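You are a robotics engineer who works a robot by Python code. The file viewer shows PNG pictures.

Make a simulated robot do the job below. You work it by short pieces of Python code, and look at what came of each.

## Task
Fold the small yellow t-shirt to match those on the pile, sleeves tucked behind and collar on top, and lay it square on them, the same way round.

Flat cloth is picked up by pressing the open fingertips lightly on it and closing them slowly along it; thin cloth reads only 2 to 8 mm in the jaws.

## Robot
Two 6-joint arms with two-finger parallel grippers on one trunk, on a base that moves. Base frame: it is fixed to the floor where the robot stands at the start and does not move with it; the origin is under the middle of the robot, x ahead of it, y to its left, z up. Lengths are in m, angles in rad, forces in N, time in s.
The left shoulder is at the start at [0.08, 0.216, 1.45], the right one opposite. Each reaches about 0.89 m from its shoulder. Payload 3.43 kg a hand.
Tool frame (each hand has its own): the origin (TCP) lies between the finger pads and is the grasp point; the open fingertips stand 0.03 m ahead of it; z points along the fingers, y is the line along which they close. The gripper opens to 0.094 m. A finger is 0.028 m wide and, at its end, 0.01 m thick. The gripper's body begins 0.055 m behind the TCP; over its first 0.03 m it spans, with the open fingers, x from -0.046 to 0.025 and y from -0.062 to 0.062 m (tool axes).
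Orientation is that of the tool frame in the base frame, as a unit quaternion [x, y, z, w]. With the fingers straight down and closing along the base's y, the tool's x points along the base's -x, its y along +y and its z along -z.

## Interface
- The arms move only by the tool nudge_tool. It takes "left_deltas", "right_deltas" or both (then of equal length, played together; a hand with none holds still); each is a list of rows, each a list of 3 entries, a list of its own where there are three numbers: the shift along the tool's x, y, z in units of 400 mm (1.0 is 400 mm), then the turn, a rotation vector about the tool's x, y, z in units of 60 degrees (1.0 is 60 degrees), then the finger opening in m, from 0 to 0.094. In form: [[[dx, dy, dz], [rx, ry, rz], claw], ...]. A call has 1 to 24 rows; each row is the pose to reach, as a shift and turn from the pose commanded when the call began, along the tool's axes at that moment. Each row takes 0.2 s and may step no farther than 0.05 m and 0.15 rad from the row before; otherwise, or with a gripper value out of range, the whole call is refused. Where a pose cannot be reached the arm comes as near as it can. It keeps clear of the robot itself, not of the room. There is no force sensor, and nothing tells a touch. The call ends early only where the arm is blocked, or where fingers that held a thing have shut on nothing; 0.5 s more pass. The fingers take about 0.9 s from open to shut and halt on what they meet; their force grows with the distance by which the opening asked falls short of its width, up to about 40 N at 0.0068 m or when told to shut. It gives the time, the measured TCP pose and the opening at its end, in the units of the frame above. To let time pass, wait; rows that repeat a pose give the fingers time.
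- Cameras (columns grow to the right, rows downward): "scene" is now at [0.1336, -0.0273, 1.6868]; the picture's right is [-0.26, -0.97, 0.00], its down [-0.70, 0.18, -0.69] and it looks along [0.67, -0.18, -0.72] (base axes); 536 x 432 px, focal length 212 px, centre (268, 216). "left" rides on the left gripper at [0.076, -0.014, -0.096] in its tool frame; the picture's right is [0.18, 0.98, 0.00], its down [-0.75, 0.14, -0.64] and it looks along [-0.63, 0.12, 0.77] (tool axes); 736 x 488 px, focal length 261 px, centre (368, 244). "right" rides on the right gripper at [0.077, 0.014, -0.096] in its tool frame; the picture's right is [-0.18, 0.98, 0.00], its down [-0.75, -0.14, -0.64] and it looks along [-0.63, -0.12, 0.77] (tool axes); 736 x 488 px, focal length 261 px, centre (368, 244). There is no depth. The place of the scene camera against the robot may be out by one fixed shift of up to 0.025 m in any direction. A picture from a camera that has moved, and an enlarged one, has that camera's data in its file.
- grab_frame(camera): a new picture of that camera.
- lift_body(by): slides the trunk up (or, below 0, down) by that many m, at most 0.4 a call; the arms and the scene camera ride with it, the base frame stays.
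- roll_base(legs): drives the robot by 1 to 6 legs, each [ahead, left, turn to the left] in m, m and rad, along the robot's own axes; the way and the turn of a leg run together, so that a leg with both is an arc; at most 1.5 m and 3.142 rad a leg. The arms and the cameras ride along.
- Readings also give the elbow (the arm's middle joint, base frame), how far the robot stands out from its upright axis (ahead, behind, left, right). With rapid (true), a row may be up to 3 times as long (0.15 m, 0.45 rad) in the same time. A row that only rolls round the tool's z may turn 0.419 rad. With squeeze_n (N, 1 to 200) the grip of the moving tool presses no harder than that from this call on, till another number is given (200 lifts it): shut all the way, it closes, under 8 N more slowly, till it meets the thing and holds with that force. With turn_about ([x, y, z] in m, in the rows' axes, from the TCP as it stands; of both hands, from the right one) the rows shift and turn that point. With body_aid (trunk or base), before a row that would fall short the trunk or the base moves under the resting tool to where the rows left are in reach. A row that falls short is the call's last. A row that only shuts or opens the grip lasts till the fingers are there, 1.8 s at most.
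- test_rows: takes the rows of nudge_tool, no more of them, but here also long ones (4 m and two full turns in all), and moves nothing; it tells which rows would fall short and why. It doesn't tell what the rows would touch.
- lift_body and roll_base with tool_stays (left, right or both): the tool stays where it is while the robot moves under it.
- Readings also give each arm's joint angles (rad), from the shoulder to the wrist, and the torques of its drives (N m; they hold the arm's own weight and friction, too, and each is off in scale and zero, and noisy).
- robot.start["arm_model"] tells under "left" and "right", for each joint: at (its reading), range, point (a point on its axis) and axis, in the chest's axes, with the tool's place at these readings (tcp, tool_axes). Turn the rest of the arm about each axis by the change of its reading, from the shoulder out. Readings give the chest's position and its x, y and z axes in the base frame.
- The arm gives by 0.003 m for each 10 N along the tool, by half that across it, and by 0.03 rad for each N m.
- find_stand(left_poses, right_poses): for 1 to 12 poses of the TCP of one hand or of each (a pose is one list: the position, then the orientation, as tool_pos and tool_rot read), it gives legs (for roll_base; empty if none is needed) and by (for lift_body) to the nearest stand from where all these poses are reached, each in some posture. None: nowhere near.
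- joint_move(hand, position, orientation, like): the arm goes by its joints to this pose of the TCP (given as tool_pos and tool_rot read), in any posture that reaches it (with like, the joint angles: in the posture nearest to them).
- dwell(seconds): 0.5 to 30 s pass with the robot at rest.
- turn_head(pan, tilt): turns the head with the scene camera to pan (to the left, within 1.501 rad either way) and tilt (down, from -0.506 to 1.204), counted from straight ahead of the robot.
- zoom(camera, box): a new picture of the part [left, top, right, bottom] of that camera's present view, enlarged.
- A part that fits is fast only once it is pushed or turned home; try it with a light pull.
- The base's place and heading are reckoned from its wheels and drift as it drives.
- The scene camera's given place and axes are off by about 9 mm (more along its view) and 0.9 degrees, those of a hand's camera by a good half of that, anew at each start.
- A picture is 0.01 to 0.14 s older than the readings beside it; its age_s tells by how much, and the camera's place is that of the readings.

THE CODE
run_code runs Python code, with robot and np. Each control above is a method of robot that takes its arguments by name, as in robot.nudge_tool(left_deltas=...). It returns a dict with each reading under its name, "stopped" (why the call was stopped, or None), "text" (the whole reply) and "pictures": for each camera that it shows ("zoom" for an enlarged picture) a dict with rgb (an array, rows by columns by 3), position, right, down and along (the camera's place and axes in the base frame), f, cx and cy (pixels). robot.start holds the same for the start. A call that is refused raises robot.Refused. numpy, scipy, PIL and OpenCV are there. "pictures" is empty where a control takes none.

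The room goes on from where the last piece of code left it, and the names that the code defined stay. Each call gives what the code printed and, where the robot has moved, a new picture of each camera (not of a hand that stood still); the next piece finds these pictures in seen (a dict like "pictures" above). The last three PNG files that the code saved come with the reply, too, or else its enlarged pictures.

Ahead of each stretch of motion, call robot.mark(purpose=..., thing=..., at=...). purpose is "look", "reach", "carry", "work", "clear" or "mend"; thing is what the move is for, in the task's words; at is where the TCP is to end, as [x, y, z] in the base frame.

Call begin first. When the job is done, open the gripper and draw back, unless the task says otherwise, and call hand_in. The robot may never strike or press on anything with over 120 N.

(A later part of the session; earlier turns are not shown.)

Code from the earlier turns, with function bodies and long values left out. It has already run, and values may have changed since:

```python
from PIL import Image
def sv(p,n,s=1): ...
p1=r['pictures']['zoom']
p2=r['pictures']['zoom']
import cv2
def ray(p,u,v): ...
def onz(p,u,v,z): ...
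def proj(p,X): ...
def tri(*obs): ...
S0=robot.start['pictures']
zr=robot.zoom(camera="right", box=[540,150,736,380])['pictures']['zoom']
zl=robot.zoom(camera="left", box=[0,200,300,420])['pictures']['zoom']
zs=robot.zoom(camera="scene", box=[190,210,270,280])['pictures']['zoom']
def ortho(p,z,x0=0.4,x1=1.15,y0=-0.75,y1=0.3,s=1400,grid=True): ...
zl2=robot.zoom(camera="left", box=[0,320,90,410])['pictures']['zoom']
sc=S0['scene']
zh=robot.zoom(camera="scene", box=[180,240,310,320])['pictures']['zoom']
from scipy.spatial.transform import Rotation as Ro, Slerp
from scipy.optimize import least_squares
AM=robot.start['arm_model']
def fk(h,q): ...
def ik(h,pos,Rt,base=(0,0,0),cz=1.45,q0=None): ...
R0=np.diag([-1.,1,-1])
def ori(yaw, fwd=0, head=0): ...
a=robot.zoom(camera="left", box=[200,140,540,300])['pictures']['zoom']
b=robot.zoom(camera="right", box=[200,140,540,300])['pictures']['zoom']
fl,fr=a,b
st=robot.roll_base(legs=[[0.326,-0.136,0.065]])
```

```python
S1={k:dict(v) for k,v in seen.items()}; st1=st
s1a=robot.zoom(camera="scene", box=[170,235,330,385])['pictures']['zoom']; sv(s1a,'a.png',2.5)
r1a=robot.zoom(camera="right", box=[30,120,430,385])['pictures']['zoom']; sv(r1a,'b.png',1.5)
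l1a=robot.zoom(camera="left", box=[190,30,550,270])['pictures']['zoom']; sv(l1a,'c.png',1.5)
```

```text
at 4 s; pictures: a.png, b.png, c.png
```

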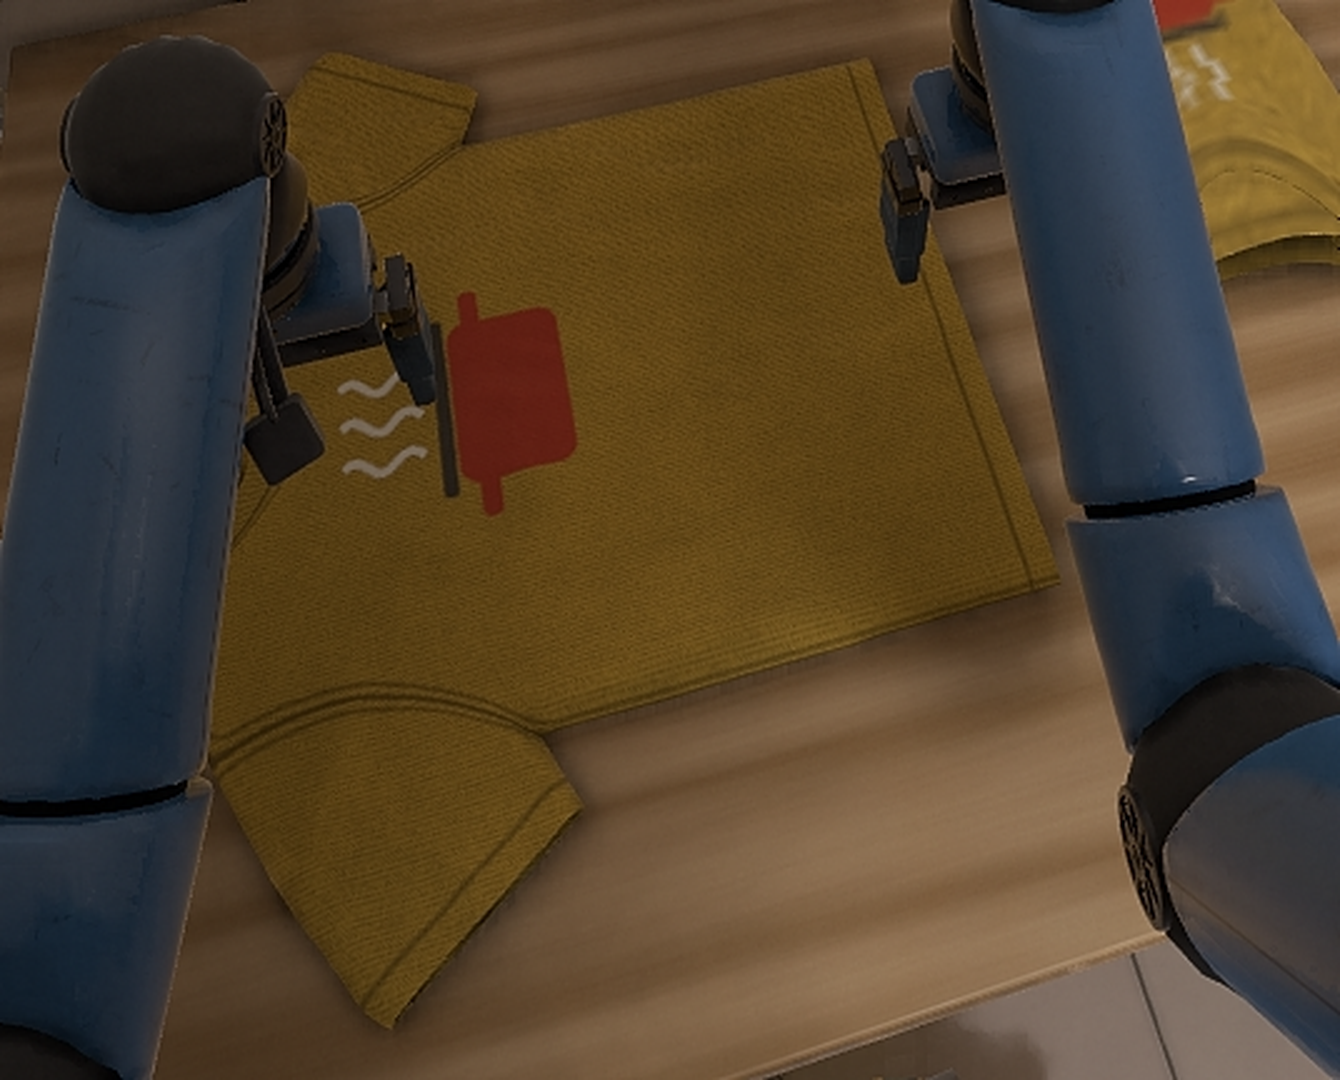

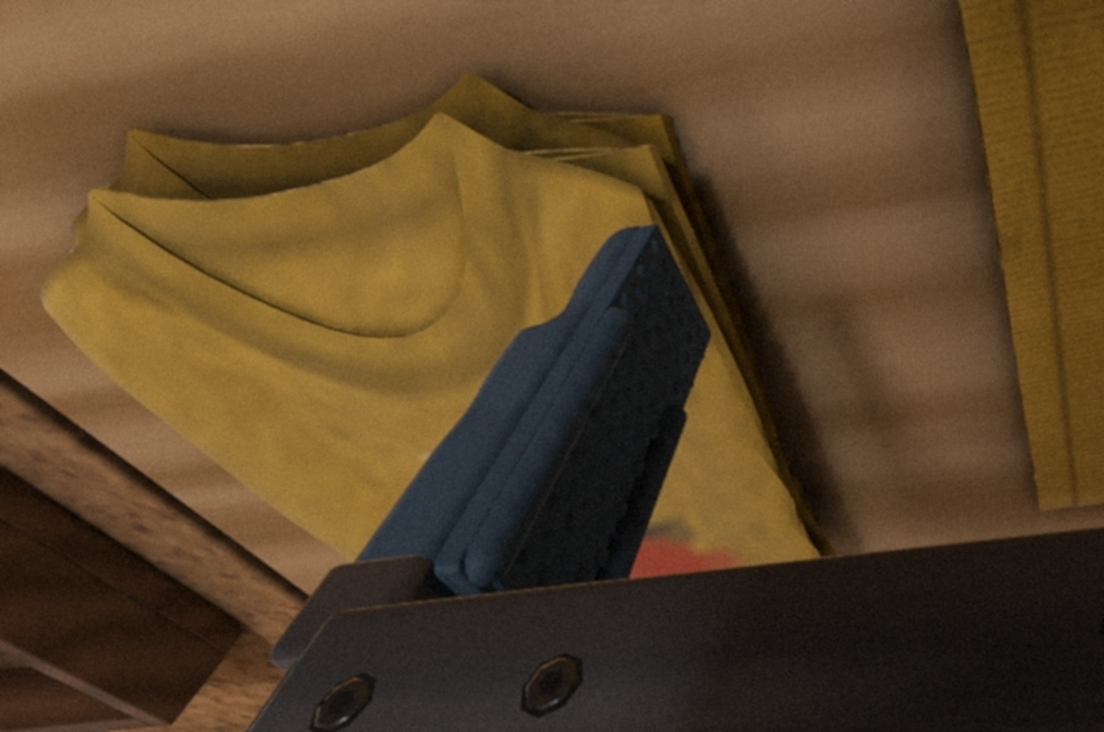

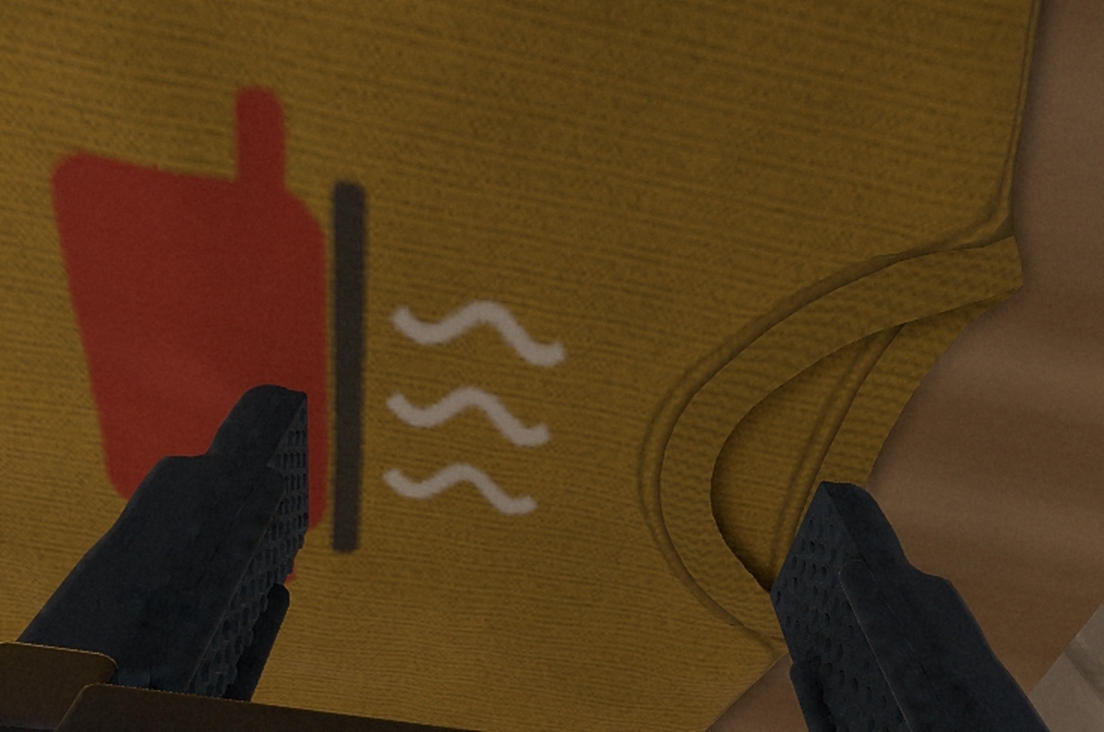

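```python
S00=robot.start
def tool(stt,h): return np.array(stt[h+'_tool_pos']),Ro.from_quat(stt[h+'_tool_rot']).as_matrix()
# obs: (name, cam, station, picture, u, v)
OB=[]
def ad(cam,stn,p,s,**k):
    for n,(u,v) in k.items(): OB.append((n,cam,stn,p,u/s,v/s))
ad('scene',0,zs,2,slvN=(556,801),colN=(143,416),colF=(112,210),shN=(287,575),slvN2=(773,584),pitN=(716,520),hN=(619,302),hF=(552,72),lidN=(562,286),lidF=(512,107),st1=(411,267),st2=(401,225),st3=(391,187),st1b=(521,243))
ad('scene',0,p1,2,hemF=(620,204),slvF2=(355,229),pitF=(353,260))
ad('scene',0,p2,2,pA=(527,682),pB=(789,615),pC=(530,728),pD=(787,673),pE=(391,724),pF=(392,686),pG=(392,650),pH=(846,537))
ad('right',0,zr,1.5,slvN=(912,132),colN=(1000,526),colF=(873,663),shN=(994,402))
ad('right',0,fr,1.5,hemN=(411,684))
ad('left',0,zl,1.5,slvN2=(539,160))
ad('left',0,zl2,1.5,hemF=(800,499))
ad('scene',1,s1a,2.5,slvN=(392,1029),slvN2=(583,807),pitN=(545,733),hemN=(1060,582),hemF=(868,57),slvF2=(477,92),pitF=(463,145),hN=(494,515),hF=(467,293),lidN=(452,497),st1=(343,471),st2=(340,432),st3=(338,392),st1b=(427,452),shN=(213,775))
ad('right',1,r1a,1.5,hemF=(1040,510),pA=(439,112),pB=(90,190),pC=(469,73),pD=(131,129),pE=(666,114),pF=(651,145),pG=(641,187),pH=(42,296))
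ad('right',1,S1['right'],1,slvF2=(627,298))
ad('left',1,l1a,1.5,hN=(259,87),lidN=(349,181),lidF=(344,552),st1=(564,350),st2=(549,432),st3=(535,503),st1b=(393,316),colN=(1022,286))
ad('left',1,S1['left'],1,hemF=(20,254))
# fingertip corners in tool frame
FT=[('left',fl,S00,(1,-1),(291,166)),('left',fl,S00,(-1,-1),(294,305)),('left',fl,S00,(1,1),(838,262)),('left',fl,S00,(-1,1),(786,383)),
    ('right',fr,S00,(1,-1),(220,305)),('right',fr,S00,(-1,-1),(285,435)),('right',fr,S00,(1,1),(831,200)),('right',fr,S00,(-1,1),(828,355))]
KN=[('scene',zh,tool(S00,'left')[0]+tool(S00,'left')[1]@np.array([0.011,-0.051,0.029]),(298/2,525/2)),('scene',zh,tool(S00,'right')[0]+tool(S00,'right')[1]@np.array([0.011,0.051,0.029]),(851/2,385/2))]
CI={'scene':0,'left':1,'right':2}
def corr(p,c):
    R=np.stack([p['right'],p['down'],p['along']],1);U,_,V=np.linalg.svd(R);R=U@V
    R2=R@Ro.from_rotvec(c[3:]).as_matrix()
    q=dict(p);q['position']=p['position']+R@c[:3];q['right'],q['down'],q['along']=R2.T;return q
def solveBA(last):
    names=sorted({o[0] for o in OB});ni={n:i for i,n in enumerate(names)}
    X0=np.array([next(onz(o[3],o[4],o[5],0.9) for o in OB if o[0]==n) for n in names])
    def un(x): return x[:18].reshape(3,6),x[18:18+3*last].reshape(last,3),x[18+3*last],x[19+3*last:].reshape(-1,3)
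    def f(x):
        C,D,w,X=un(x);r=[]
        for n,cam,stn,p,u,v in OB:
            P=X[ni[n]]
            if stn<last:
                d=D[stn];c0=np.array([0.8,-0.1,0]);P=Ro.from_euler('z',d[2]).apply(P-c0)+c0+[d[0],d[1],0]
            q=corr(p,C[CI[cam]]);dist=np.linalg.norm(P-q['position'])
            r+=list((proj(q,P)-[u,v])/q['f']/(0.001+0.0006/dist))
        for cam,p,stt,(sx,sy),(u,v) in FT:
            T,R=tool(stt,cam);q=corr(p,C[CI[cam]]);r+=list((proj(q,T+R@np.array([sx*w,sy*0.047,0.03]))-np.array([u,v])/1.5)/q['f']/0.005)
        for cam,p,P,uv in KN:
            q=corr(p,C[0]);r+=list((proj(q,P)-uv)/q['f']/0.003)
        r+=list(C[0,:3]/0.015)+list(C[0,3:]/0.012)+list(C[1:,:3].ravel()/0.004)+list(C[1:,3:].ravel()/0.007)+list((D/[0.01,0.01,0.015]).ravel())+[(w-0.013)/0.003]
        return np.array(r)
    s=least_squares(f,np.r_[np.zeros(18+3*last),0.013,X0.ravel()],loss='soft_l1',x_scale=0.01)
    C,D,w,X=un(s.x);return C,D,w,dict(zip(names,X)),s
C,D,w,PT,s=solveBA(1)
np.set_printoptions(precision=4,suppress=True,linewidth=150)
print(C,D,w,s.cost)
for n,v in PT.items(): print(n,v)
for o,e in zip(OB,s.fun[:2*len(OB)].reshape(-1,2)):
    if abs(e).max()>1.5: print(o[:3],e)
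print(s.fun[2*len(OB):])
```

```text
[[ 0.016  -0.0031 -0.0059 -0.0035  0.0013 -0.0023]
 [-0.0029  0.005  -0.0041 -0.0172 -0.0056  0.0014]
 [ 0.0025 -0.0027  0.0102  0.0005 -0.0014 -0.0018]] [[ 0.0055 -0.0019 -0.0044]] 0.013395893399121978 22.621666595027268
colF [0.8794 0.1293 0.8949]
colN [0.7706 0.1221 0.8938]
hF [ 0.9023 -0.0518  0.9029]
hN [ 0.7761 -0.0605  0.8999]
hemF [ 1.0134 -0.3112  0.9059]
hemN [ 0.694  -0.337   0.8931]
lidF [ 0.8882 -0.0327  0.9008]
lidN [ 0.7881 -0.0402  0.902 ]
pA [ 0.8234 -0.4485  0.9242]
pB [ 0.8337 -0.5507  0.9212]
pC [ 0.8219 -0.452   0.9018]
pD [ 0.8259 -0.5509  0.9013]
pE [ 0.8396 -0.4078  0.8974]
pF [ 0.8402 -0.4064  0.9158]
pG [ 0.8454 -0.407   0.9282]
pH [ 0.8593 -0.5835  0.9273]
pitF [ 1.0078 -0.0526  0.8943]
pitN [ 0.6738 -0.0786  0.8907]
shN [0.6863 0.0723 0.8961]
slvF2 [ 1.0415 -0.0611  0.8973]
slvN [ 0.573  -0.0077  0.895 ]
slvN2 [ 0.6389 -0.0932  0.8983]
st1 [0.8123 0.0156 0.9012]
st1b [ 0.8156 -0.0274  0.8994]
st2 [0.8341 0.0175 0.9019]
st3 [0.8582 0.0196 0.8988]
('slvF2', 'scene', 0) [0.4157 1.7697]
('hemF', 'scene', 1) [2.0442 3.188 ]
('slvF2', 'scene', 1) [-0.6875  1.6602]
('shN', 'scene', 1) [ 0.4534 -3.0207]
[-0.046   0.2405 -0.1885  0.5609  0.404  -0.3864 -0.3434 -0.2717  0.0929  0.0117 -0.0169 -0.1102  0.1186  0.0687 -0.2246 -0.4567 -1.0045 -0.8695
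  0.4267 -0.5298  1.0672 -0.2071 -0.3946 -0.2953  0.1067 -0.1897 -0.7194  1.2533 -1.0177  0.6256 -0.671   2.5612 -2.4601 -0.7961  0.206   0.0655
 -0.2046 -0.2506  0.5547 -0.1889 -0.2918  0.132 ]
at 4 s; pictures: none, as the robot has not moved
```

```python
def cc(p,cam): return corr(p,C[CI[cam]])
def mark(im,pts,x1,y1,s,col=(255,0,255)):
    for P in pts: cv2.circle(im,(int((y1-P[1])*s),int((x1-P[0])*s)),4,col,-1)
    return im
ctop=(PT['colF']+PT['colN'])[:2]/2; chem=(PT['hemF']+PT['hemN'])[:2]/2
print(ctop,chem,np.linalg.norm(ctop-chem),np.degrees(np.arctan2(chem[0]-ctop[0],ctop[1]-chem[1])))
print('pits',(PT['pitF']+PT['pitN'])/2,np.linalg.norm(PT['pitF']-PT['pitN']),'hem w',np.linalg.norm(PT['hemF']-PT['hemN']))
es=(chem-ctop)/np.linalg.norm(chem-ctop); el=np.array([-es[1],es[0]])
def SL(s,l): return ctop+es*s+el*l
for n in PT:
    if n[0]!='p' or n[:3]=='pit': print(n,round((PT[n][:2]-ctop)@es,3),round((PT[n][:2]-ctop)@el,3))
pts=[SL(0.042,0.089),SL(0.43,0.089),SL(0.042,-0.089),SL(0.43,-0.089)]
print(pts)
kw=dict(x0=0.5,x1=1.15,y0=-0.65,y1=0.2,s=1500)
s1b=robot.zoom(camera="scene", box=[165,225,360,385])['pictures']['zoom']
Image.fromarray(mark(ortho(cc(s1b,'scene'),0.898,**kw),pts,1.15,0.2,1500)).save('a.png')
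Image.fromarray(mark(ortho(cc(S1['left'],'left'),0.898,**kw),pts,1.15,0.2,1500)).save('b.png')
Image.fromarray(mark(ortho(cc(S1['right'],'right'),0.898,**kw),pts,1.15,0.2,1500)).save('c.png')
```

```text
[0.825  0.1257] [ 0.8537 -0.3241] 0.4507398442864018 3.648295579447784
pits [ 0.8408 -0.0656  0.8925] 0.33502462363081487 hem w 0.3206787907408388
colF -0.0 0.055
colN 0.0 -0.055
hF 0.182 0.066
hN 0.183 -0.061
hemF 0.448 0.16
hemN 0.453 -0.16
lidF 0.162 0.053
lidN 0.163 -0.047
pitF 0.19 0.171
pitN 0.194 -0.164
shN 0.044 -0.142
slvF2 0.2 0.204
slvN 0.117 -0.26
slvN2 0.207 -0.2
st1 0.109 -0.02
st1b 0.152 -0.019
st2 0.109 0.002
st3 0.108 0.026
[array([0.9165, 0.0895]), array([ 0.9412, -0.2978]), array([0.7388, 0.0781]), array([ 0.7635, -0.3091])]
at 4 s; pictures: a.png, b.png, c.png
```

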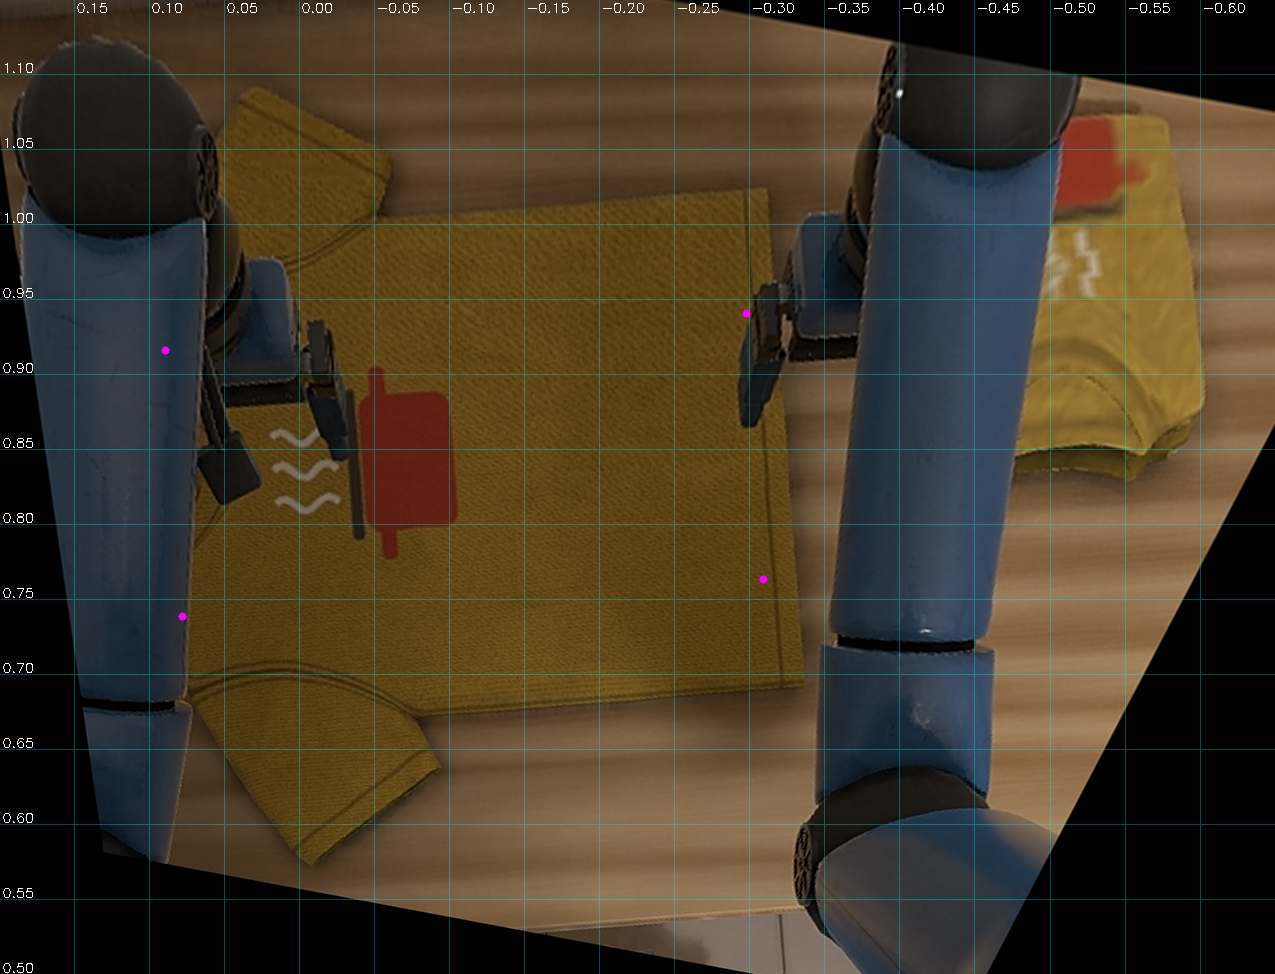

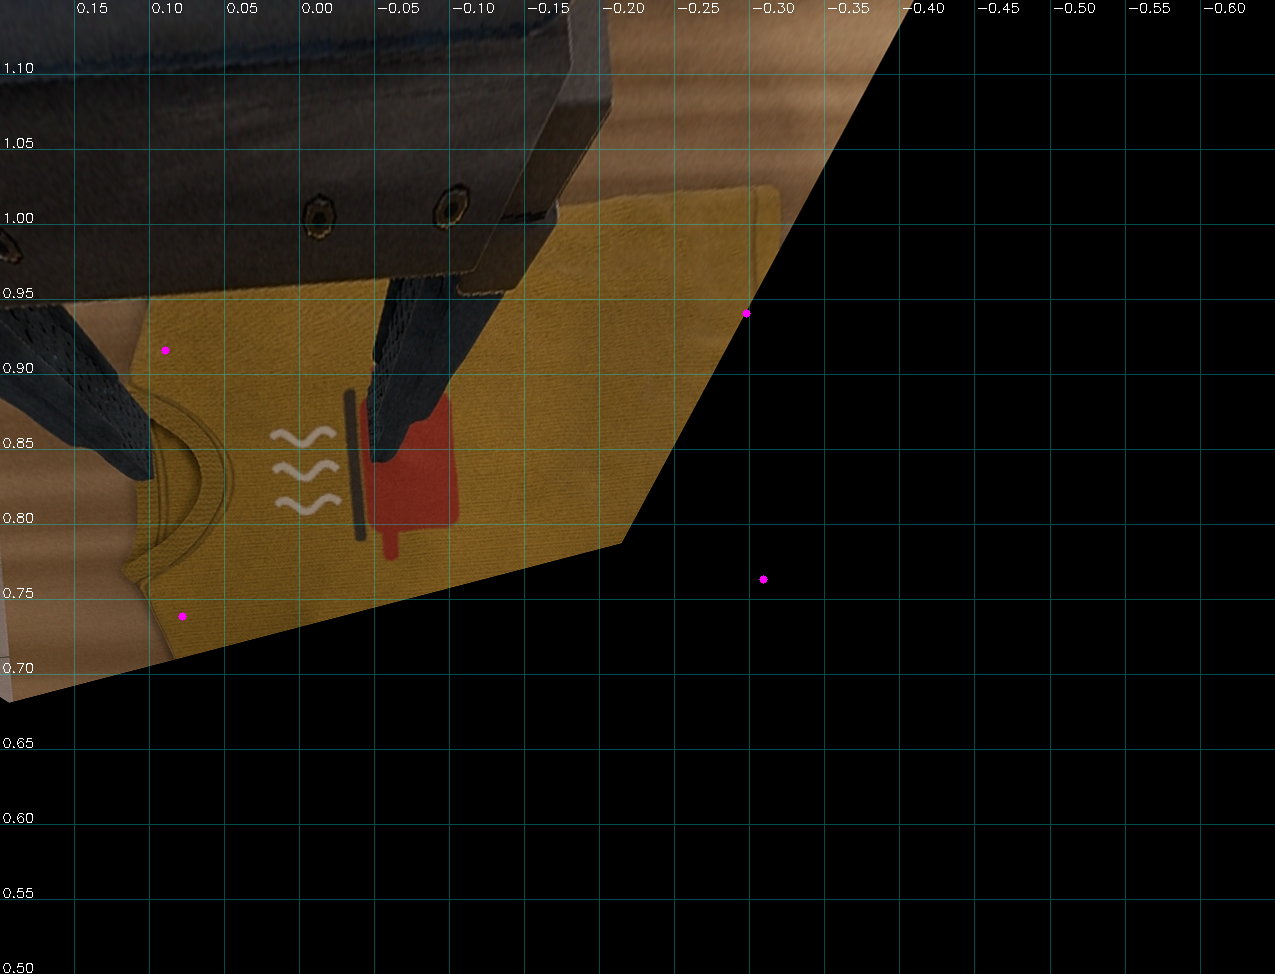

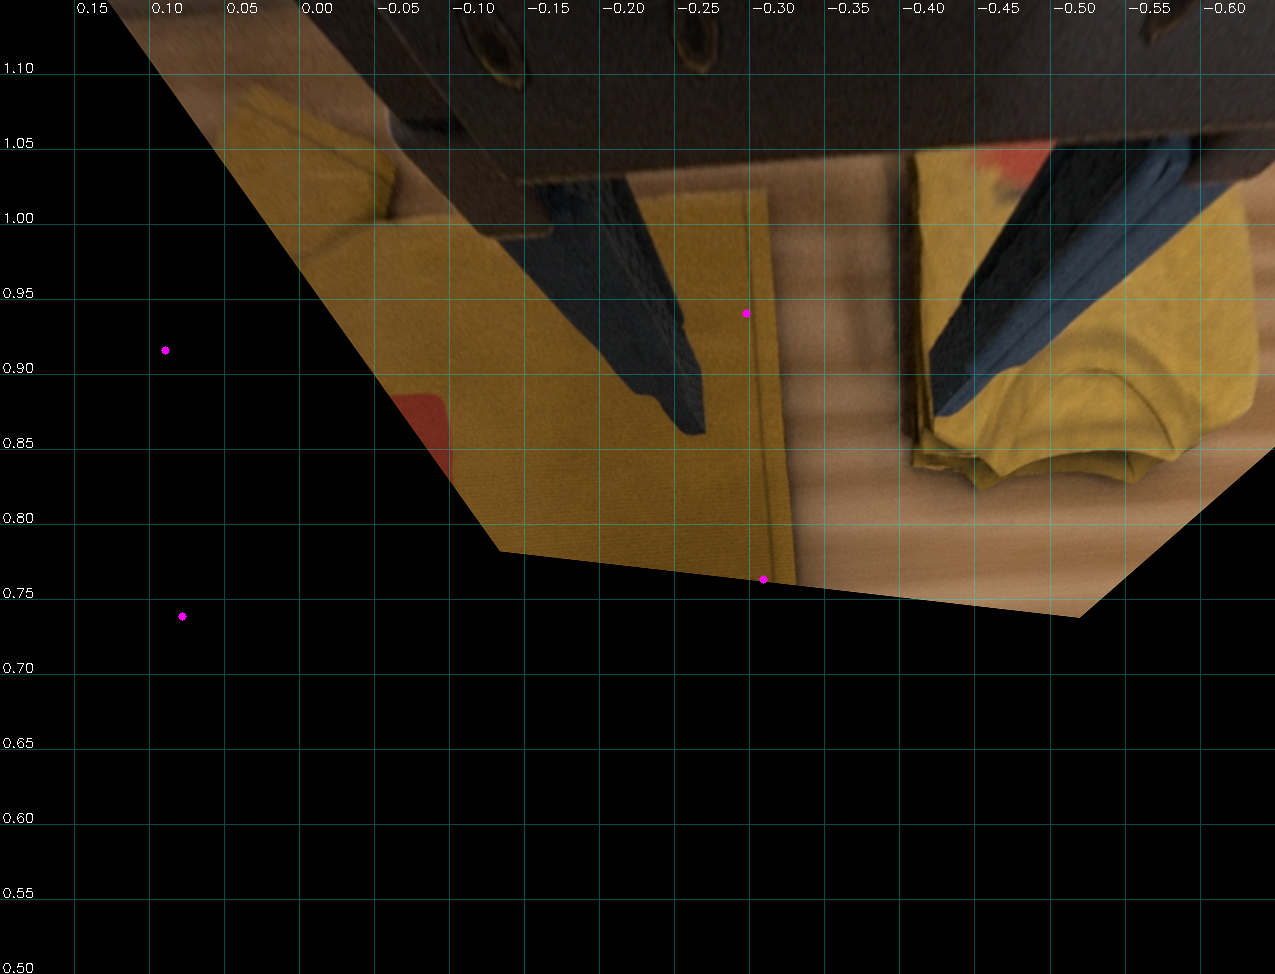

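```python
CMD={}
def sync(stt,hs=('left','right')):
    for h in hs: CMD[h]=(*tool(stt,h),CMD[h][2] if h in CMD else 0.094)
sync(st)
def rows(h,path):
    p0,Rr,_=CMD[h]
    return [[(Rr.T@(np.array(p)-p0)/0.4).tolist(),(Ro.from_matrix(Rr.T@R).as_rotvec()/np.radians(60)).tolist(),float(g)] for p,R,g in path]
def seg(a,b,n,ease=True):
    sl=Slerp([0,1],Ro.from_matrix([a[1],b[1]]));out=[]
    for i in range(1,n+1):
        t=i/n
        if ease: t=0.5*t+0.5*(t*t*(3-2*t))
        out.append((np.array(a[0])*(1-t)+np.array(b[0])*t,sl(t).as_matrix(),a[2]*(1-t)+b[2]*t))
    return out
def test(**P):
    r=robot.test_rows(**{h+'_deltas':rows(h,p) for h,p in P.items()});print(r['text']);return r
def show(r):
    for h in('left','right'):
        print(h,np.array(r[h+'_tool_pos']),'err',(np.array(r[h+'_tool_pos'])-CMD[h][0]).round(4),'op',r[h+'_opening'],'tq',r[h+'_joint torques'])
    print('t',r['clock'],'stopped',r['stopped'],'chest z',r['chest position'][2])
def play(extra={},**P):
    global st
    st=robot.nudge_tool(**{h+'_deltas':rows(h,p) for h,p in P.items()},**extra)
    for h,p in P.items(): CMD[h]=(np.array(p[-1][0],float),p[-1][1],p[-1][2])
    show(st)
    if st['stopped']: print(st['text'])
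    return st
ctop=np.array([0.825,0.125]);chem=np.array([0.857,-0.324]);es=(chem-ctop)/np.linalg.norm(chem-ctop); el=np.array([-es[1],es[0]])
HD=4.1
gL=SL(0.045,0.089);gR=SL(0.431,0.089);print(gL,gR)
pl=seg(CMD['left'],(np.r_[gL,0.95],ori(HD-90),0.046),14);pr=seg(CMD['right'],(np.r_[gR,0.95],ori(HD+90),0.046),14)
test(left=pl,right=pr)
```

```text
[0.917  0.0864] [ 0.9444 -0.2986]
every row is in reach
at 4 s; pictures: scene
```

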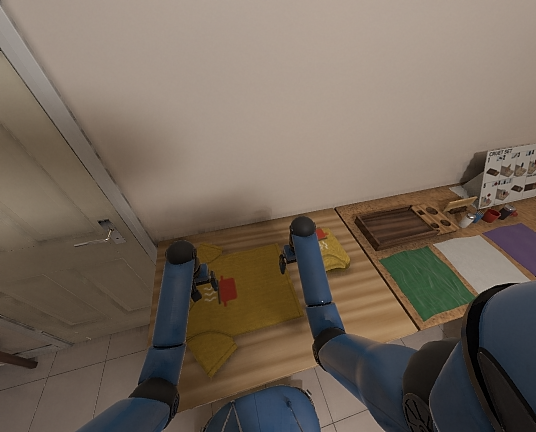

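```python
robot.mark(purpose="reach", thing="small yellow t-shirt, far shoulder and hem", at=[float(gL[0]),float(gL[1]),0.925])
play(left=pl,right=pr); st2=st
```

```text
left [0.9183 0.0853 0.9497] err [ 0.0013 -0.0011 -0.0003] op 0.0451 tq [0.62, 16.1, -2.1, 6.81, 0.11, 0.0, -0.2]
right [ 0.9457 -0.2991  0.9496] err [ 0.0013 -0.0005 -0.0004] op 0.0456 tq [0.7, 17.5, -1.44, 6.94, -0.07, 0.11, -0.18]
t 7.2 stopped None chest z 1.4503
at 7 s; pictures: scene, right, left
```

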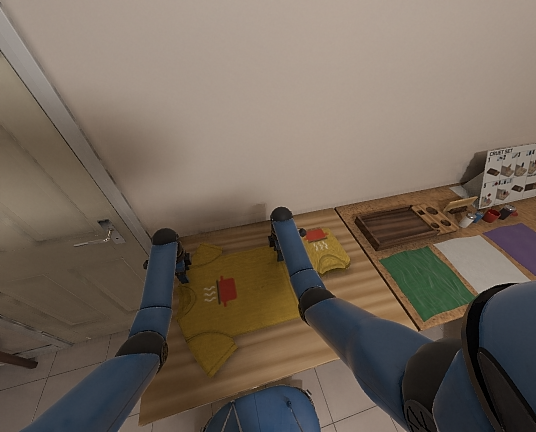

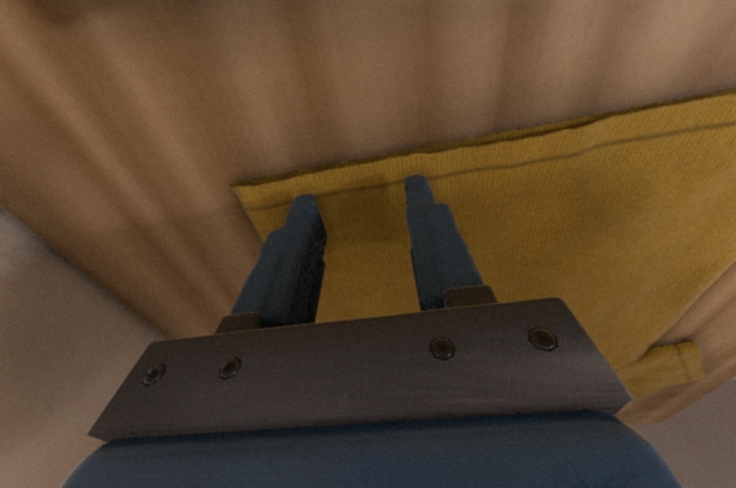

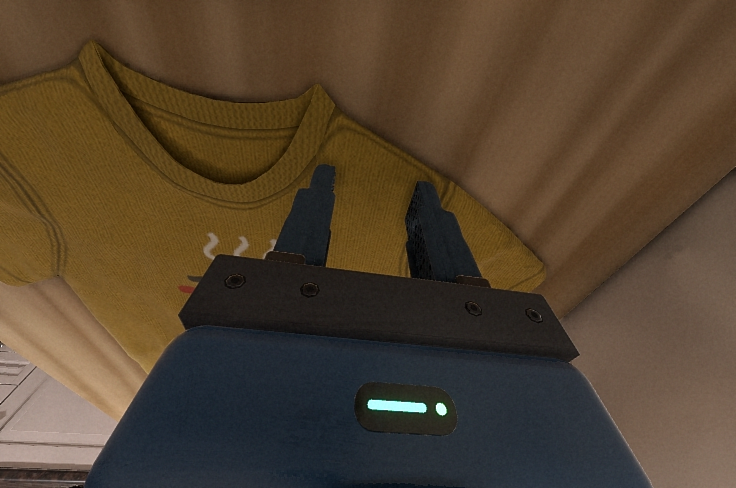

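```python
S2={k:dict(v) for k,v in seen.items()}
r2=robot.zoom(camera="right", box=[210,100,480,280])['pictures']['zoom']; sv(r2,'a.png',1.5)
l2=robot.zoom(camera="left", box=[60,20,480,300])['pictures']['zoom']; sv(l2,'b.png',1.8)
s2=robot.zoom(camera="scene", box=[295,215,360,285])['pictures']['zoom']; sv(s2,'c.png',2)
for n in('colN','colF','hemF','st1','st2'):
    print(n,proj(cc(l2,'left'),PT[n])*1.8,proj(cc(r2,'right'),PT[n])*1.5)
```

```text
colN [115.6482  44.8548] [1210.6943 1283.0749]
colF [835.8393 196.0019] [ 926.374  1303.7942]
hemF [ 970.4354 1220.1497] [122.1727 358.4531]
st1 [481.575  663.9642] [1161.092  1200.7089]
st2 [576.693  677.7851] [1091.5781 1208.6728]
at 7 s; pictures: a.png, b.png, c.png
```

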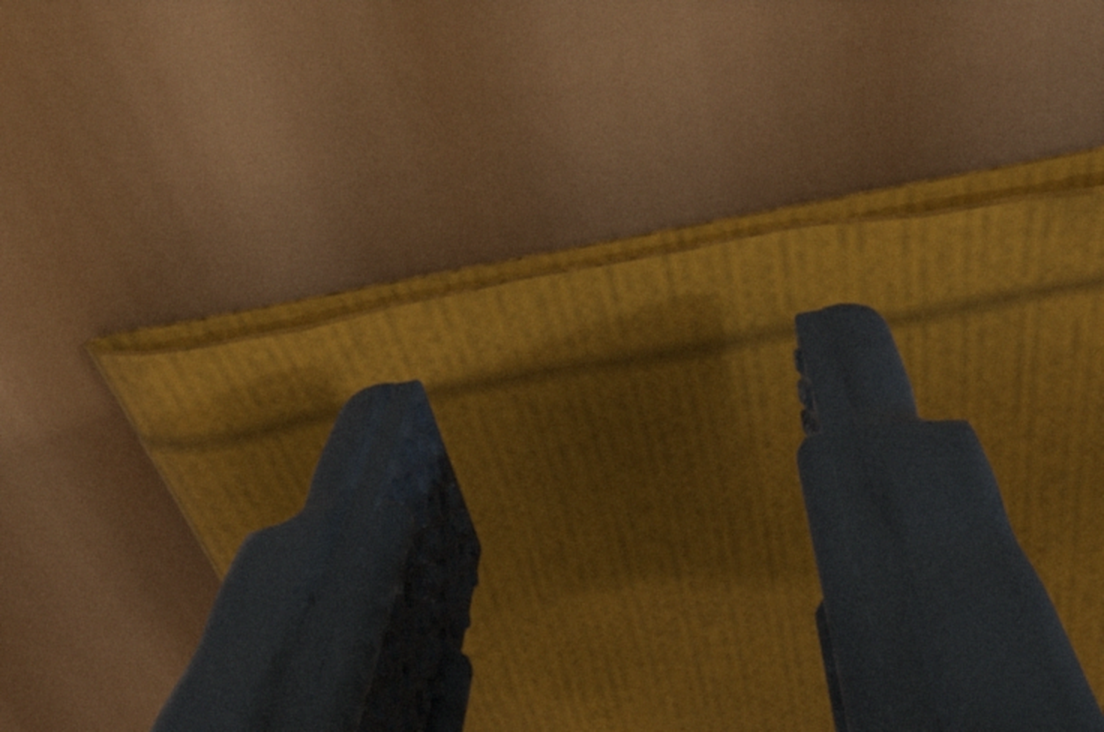

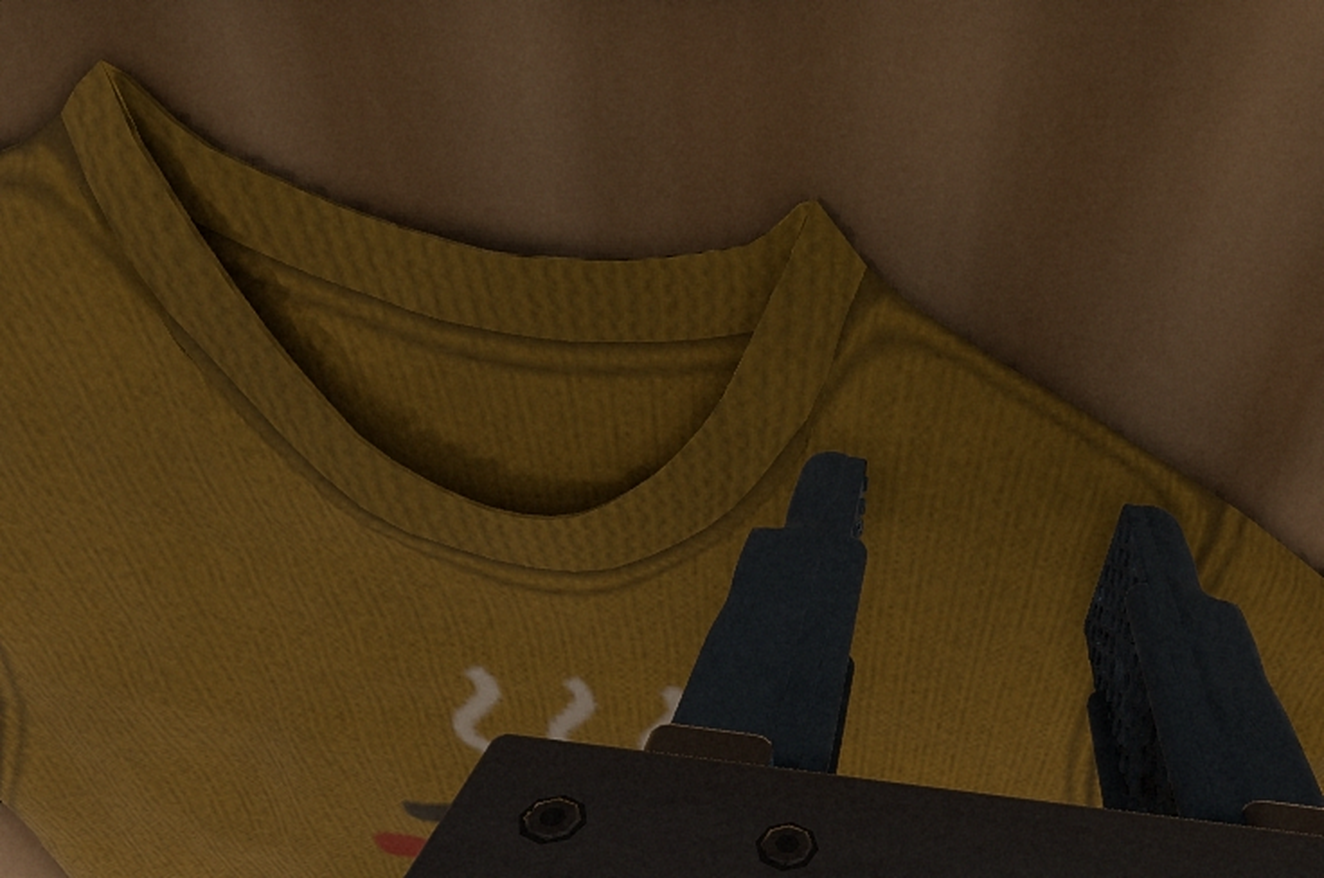

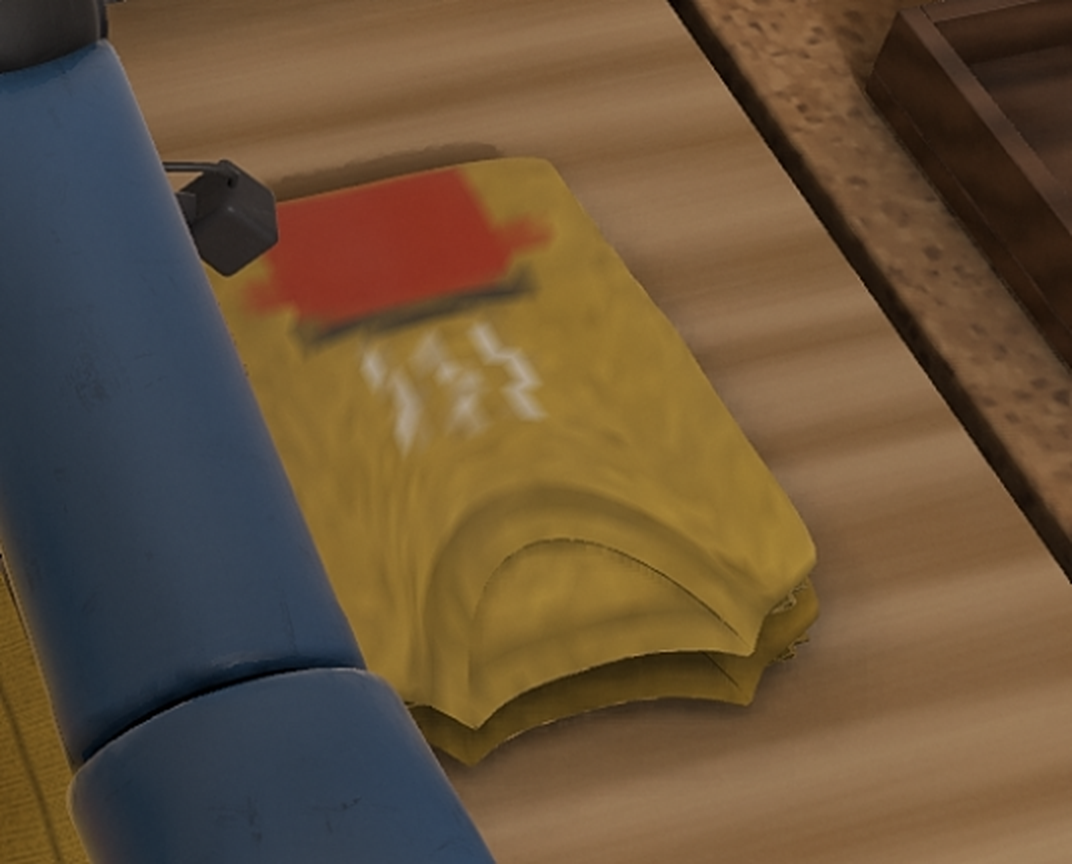

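```python
ad('left',1,l2,1.8,colN=(102,61),colF=(815,199),st1=(470,667),st2=(572,678))
ad('right',1,r2,1.5,hemF=(86,344))
ad('right',1,S2['right'],1,slvN2=(694,341))
ad('scene',1,s2,2,pA=(478,728),pB=(750,655),pC=(471,765),pD=(749,704),pH=(817,557),pI=(548,159))
ad('scene',0,p2,2,pI=(590,244))
C,D,w,PT,s=solveBA(1)
print(C,D,w,s.cost)
for n,v in PT.items(): print(n,v)
for o,e in zip(OB,s.fun[:2*len(OB)].reshape(-1,2)):
    if abs(e).max()>1.5: print(o[:3],e)
def fing(h,P=None,R=None,g=None):
    P=CMD[h][0] if P is None else P;R=CMD[h][1] if R is None else R;g=CMD[h][2] if g is None else g
    return [P+R@np.array([sx*0.0134,sy*(g/2+t),0.03]) for sx in(-1,1) for sy in(-1,1) for t in(0,0.008)]
a=mark(ortho(cc(S2['left'],'left'),0.898,x0=0.7,x1=1.05,y0=-0.05,y1=0.17,s=2500),fing('left'),1.05,0.17,2500)
b=mark(ortho(cc(S2['right'],'right'),0.898,x0=0.7,x1=1.05,y0=-0.38,y1=-0.16,s=2500),fing('right'),1.05,-0.16,2500)
Image.fromarray(np.hstack([a,b])).save('a.png')
```

```text
[[ 0.0195 -0.0001 -0.0065 -0.0005 -0.0019  0.0001]
 [-0.0025  0.0053 -0.0043 -0.0154 -0.0063 -0.0015]
 [ 0.0023 -0.0035  0.0107 -0.006  -0.0001 -0.0022]] [[ 0.0062 -0.0015 -0.0061]] 0.013372948842984766 31.614435994800196
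colF [0.8766 0.1284 0.8973]
colN [0.7694 0.1201 0.8963]
hF [ 0.9017 -0.0519  0.904 ]
hN [ 0.776  -0.0607  0.8998]
hemF [ 1.0164 -0.313   0.9053]
hemN [ 0.6927 -0.3366  0.8955]
lidF [ 0.8879 -0.0326  0.9012]
lidN [ 0.7881 -0.0404  0.9018]
pA [ 0.8253 -0.4508  0.9209]
pB [ 0.8346 -0.5506  0.9208]
pC [ 0.8232 -0.4528  0.9003]
pD [ 0.8273 -0.5521  0.8999]
pE [ 0.8412 -0.4086  0.8954]
pF [ 0.8418 -0.4073  0.9139]
pG [ 0.847  -0.408   0.9261]
pH [ 0.8608 -0.5848  0.9263]
pI [ 1.051  -0.5668  0.9208]
pitF [ 1.0071 -0.0526  0.8959]
pitN [ 0.6734 -0.0789  0.8906]
shN [0.6858 0.0718 0.8967]
slvF2 [ 1.0419 -0.061   0.8982]
slvN [ 0.5728 -0.0083  0.8947]
slvN2 [ 0.6379 -0.0935  0.8994]
st1 [0.811  0.0154 0.9034]
st1b [ 0.8154 -0.0275  0.8994]
st2 [0.8335 0.0174 0.9027]
st3 [0.8576 0.0195 0.8996]
('hemF', 'scene', 0) [-0.1418 -2.0225]
('slvF2', 'scene', 0) [0.4729 1.7075]
('colN', 'right', 0) [-0.916   1.7021]
('shN', 'right', 0) [ 0.4697 -1.6728]
('hemF', 'scene', 1) [2.6741 1.5716]
('shN', 'scene', 1) [ 0.5451 -2.9837]
('hemF', 'right', 1) [-2.3138  0.5235]
at 7 s; pictures: a.png
```

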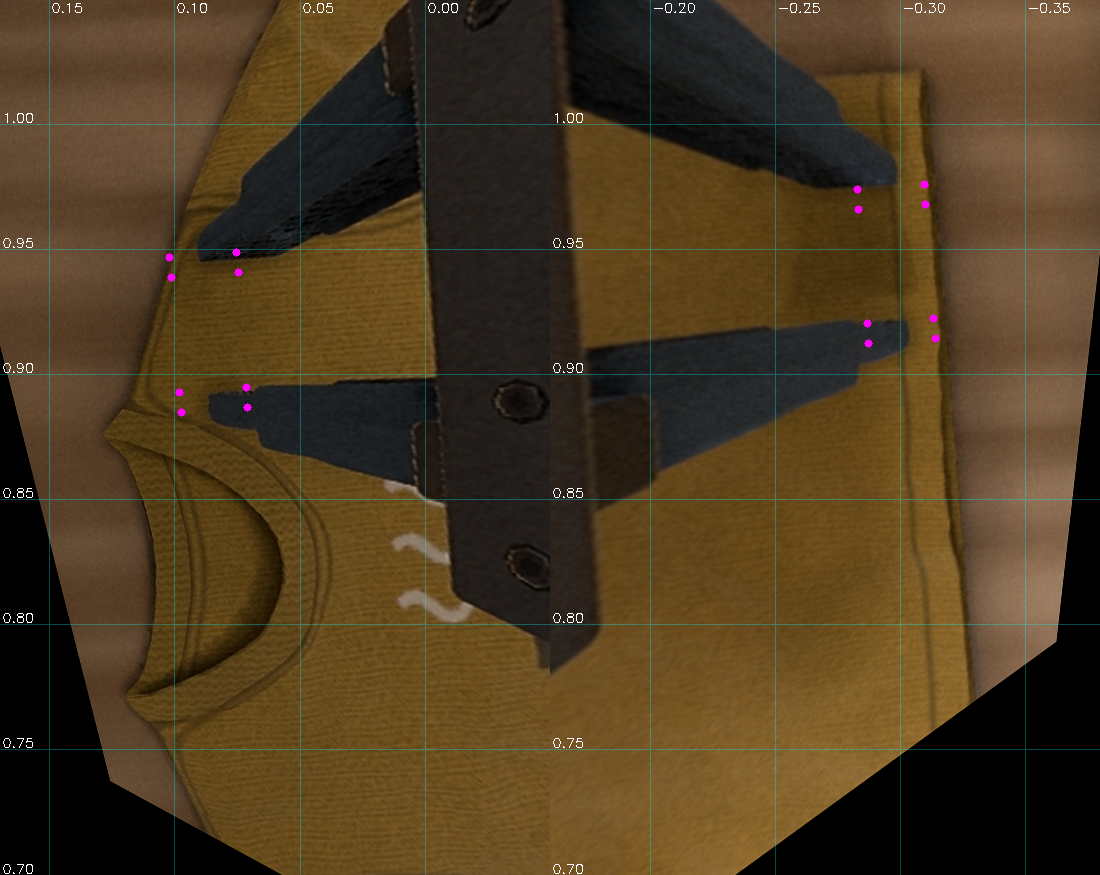

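```python
gL=SL(0.047,0.089)+[-0.001,0];gR=SL(0.428,0.089)+[-0.001,0]
RL,RR=ori(HD-90),ori(HD+90)
play(left=seg(CMD['left'],(np.r_[gL,0.929],RL,0.046),3),right=seg(CMD['right'],(np.r_[gR,0.929],RR,0.046),3))
play(left=[(np.r_[gL,0.926],RL,0.046)],right=[(np.r_[gR,0.926],RR,0.046)])
```

```text
left [0.9176 0.0834 0.9289] err [ 0.0015 -0.001  -0.0001] op 0.0451 tq [0.89, 15.43, -2.14, 6.96, 0.11, -0.03, -0.22]
right [ 0.9443 -0.2966  0.9286] err [ 0.0011 -0.001  -0.0004] op 0.0456 tq [0.59, 17.38, -1.59, 6.61, -0.06, 0.1, -0.25]
t 8.2 stopped None chest z 1.4503
left [0.9174 0.0835 0.9276] err [ 0.0013 -0.0009  0.0016] op 0.0451 tq [0.7, 14.52, -2.24, 5.5, 0.18, 0.13, -0.21]
right [ 0.9442 -0.2967  0.9276] err [ 0.001  -0.0011  0.0016] op 0.0456 tq [0.27, 16.34, -1.47, 5.27, -0.04, 0.11, -0.16]
t 8.7 stopped None chest z 1.4505
at 9 s; pictures: scene, right, left
```

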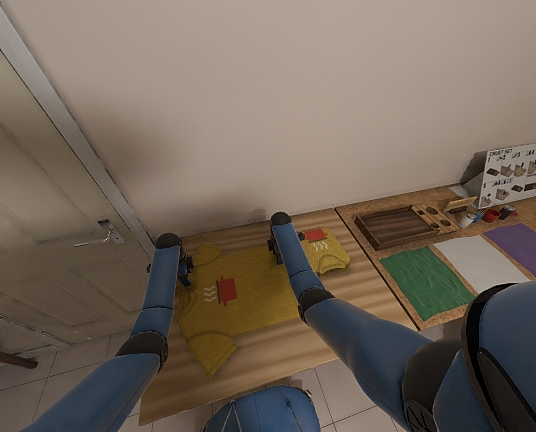

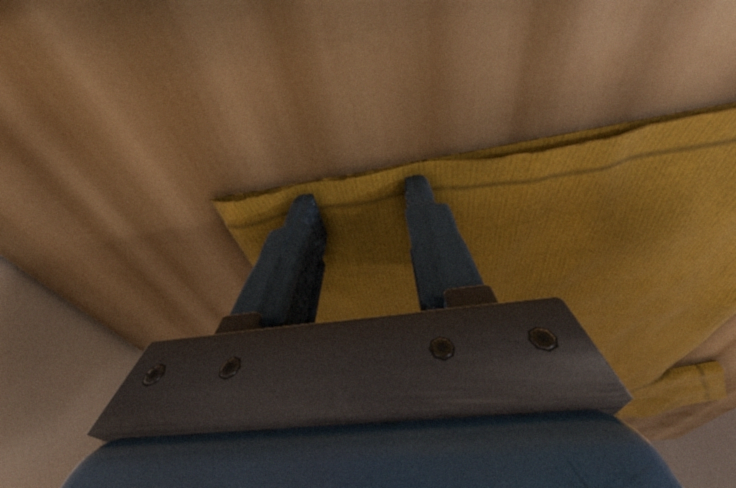

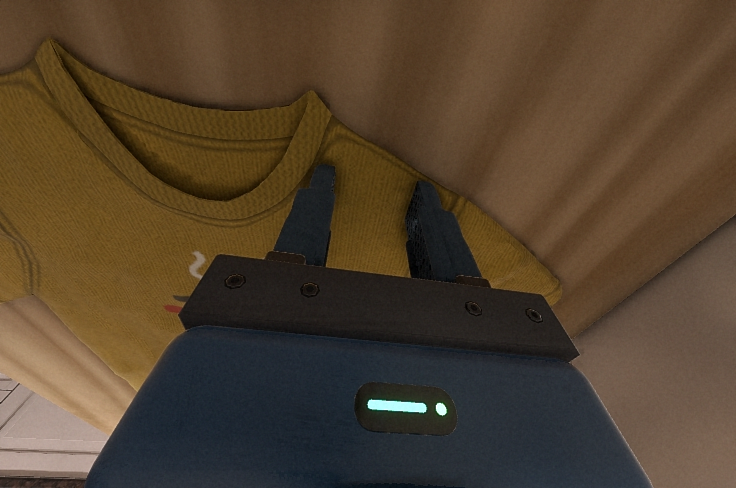

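```python
robot.mark(purpose="work", thing="small yellow t-shirt: pinch the far fold line", at=[float(gL[0]),float(gL[1]),0.927])
def closing(h,gs): return [(CMD[h][0],CMD[h][1],g) for g in gs]
gs=[0.040,0.034,0.028,0.022,0.016,0.0]
play(left=closing('left',gs),right=closing('right',gs))
a=robot.zoom(camera="right", box=[250,110,480,263])['pictures']['zoom']
b=robot.zoom(camera="left", box=[250,90,480,243])['pictures']['zoom']
def br(p,g=0.7): return (255*(np.asarray(p['rgb'])/255.)**g).astype(np.uint8)
Image.fromarray(np.hstack([br(a),br(b)])).save('a.png')
```

```text
left [0.9174 0.0834 0.9277] err [ 0.0013 -0.001   0.0017] op 0.007 tq [1.11, 13.45, -2.08, 4.98, 0.01, -0.19, -0.21]
right [ 0.9445 -0.2961  0.9276] err [ 0.0013 -0.0005  0.0016] op 0.0034 tq [0.53, 15.91, -1.16, 5.42, -0.13, 0.17, -0.2]
t 17.6 stopped None chest z 1.4503
at 18 s; pictures: scene, right, left, a.png
```

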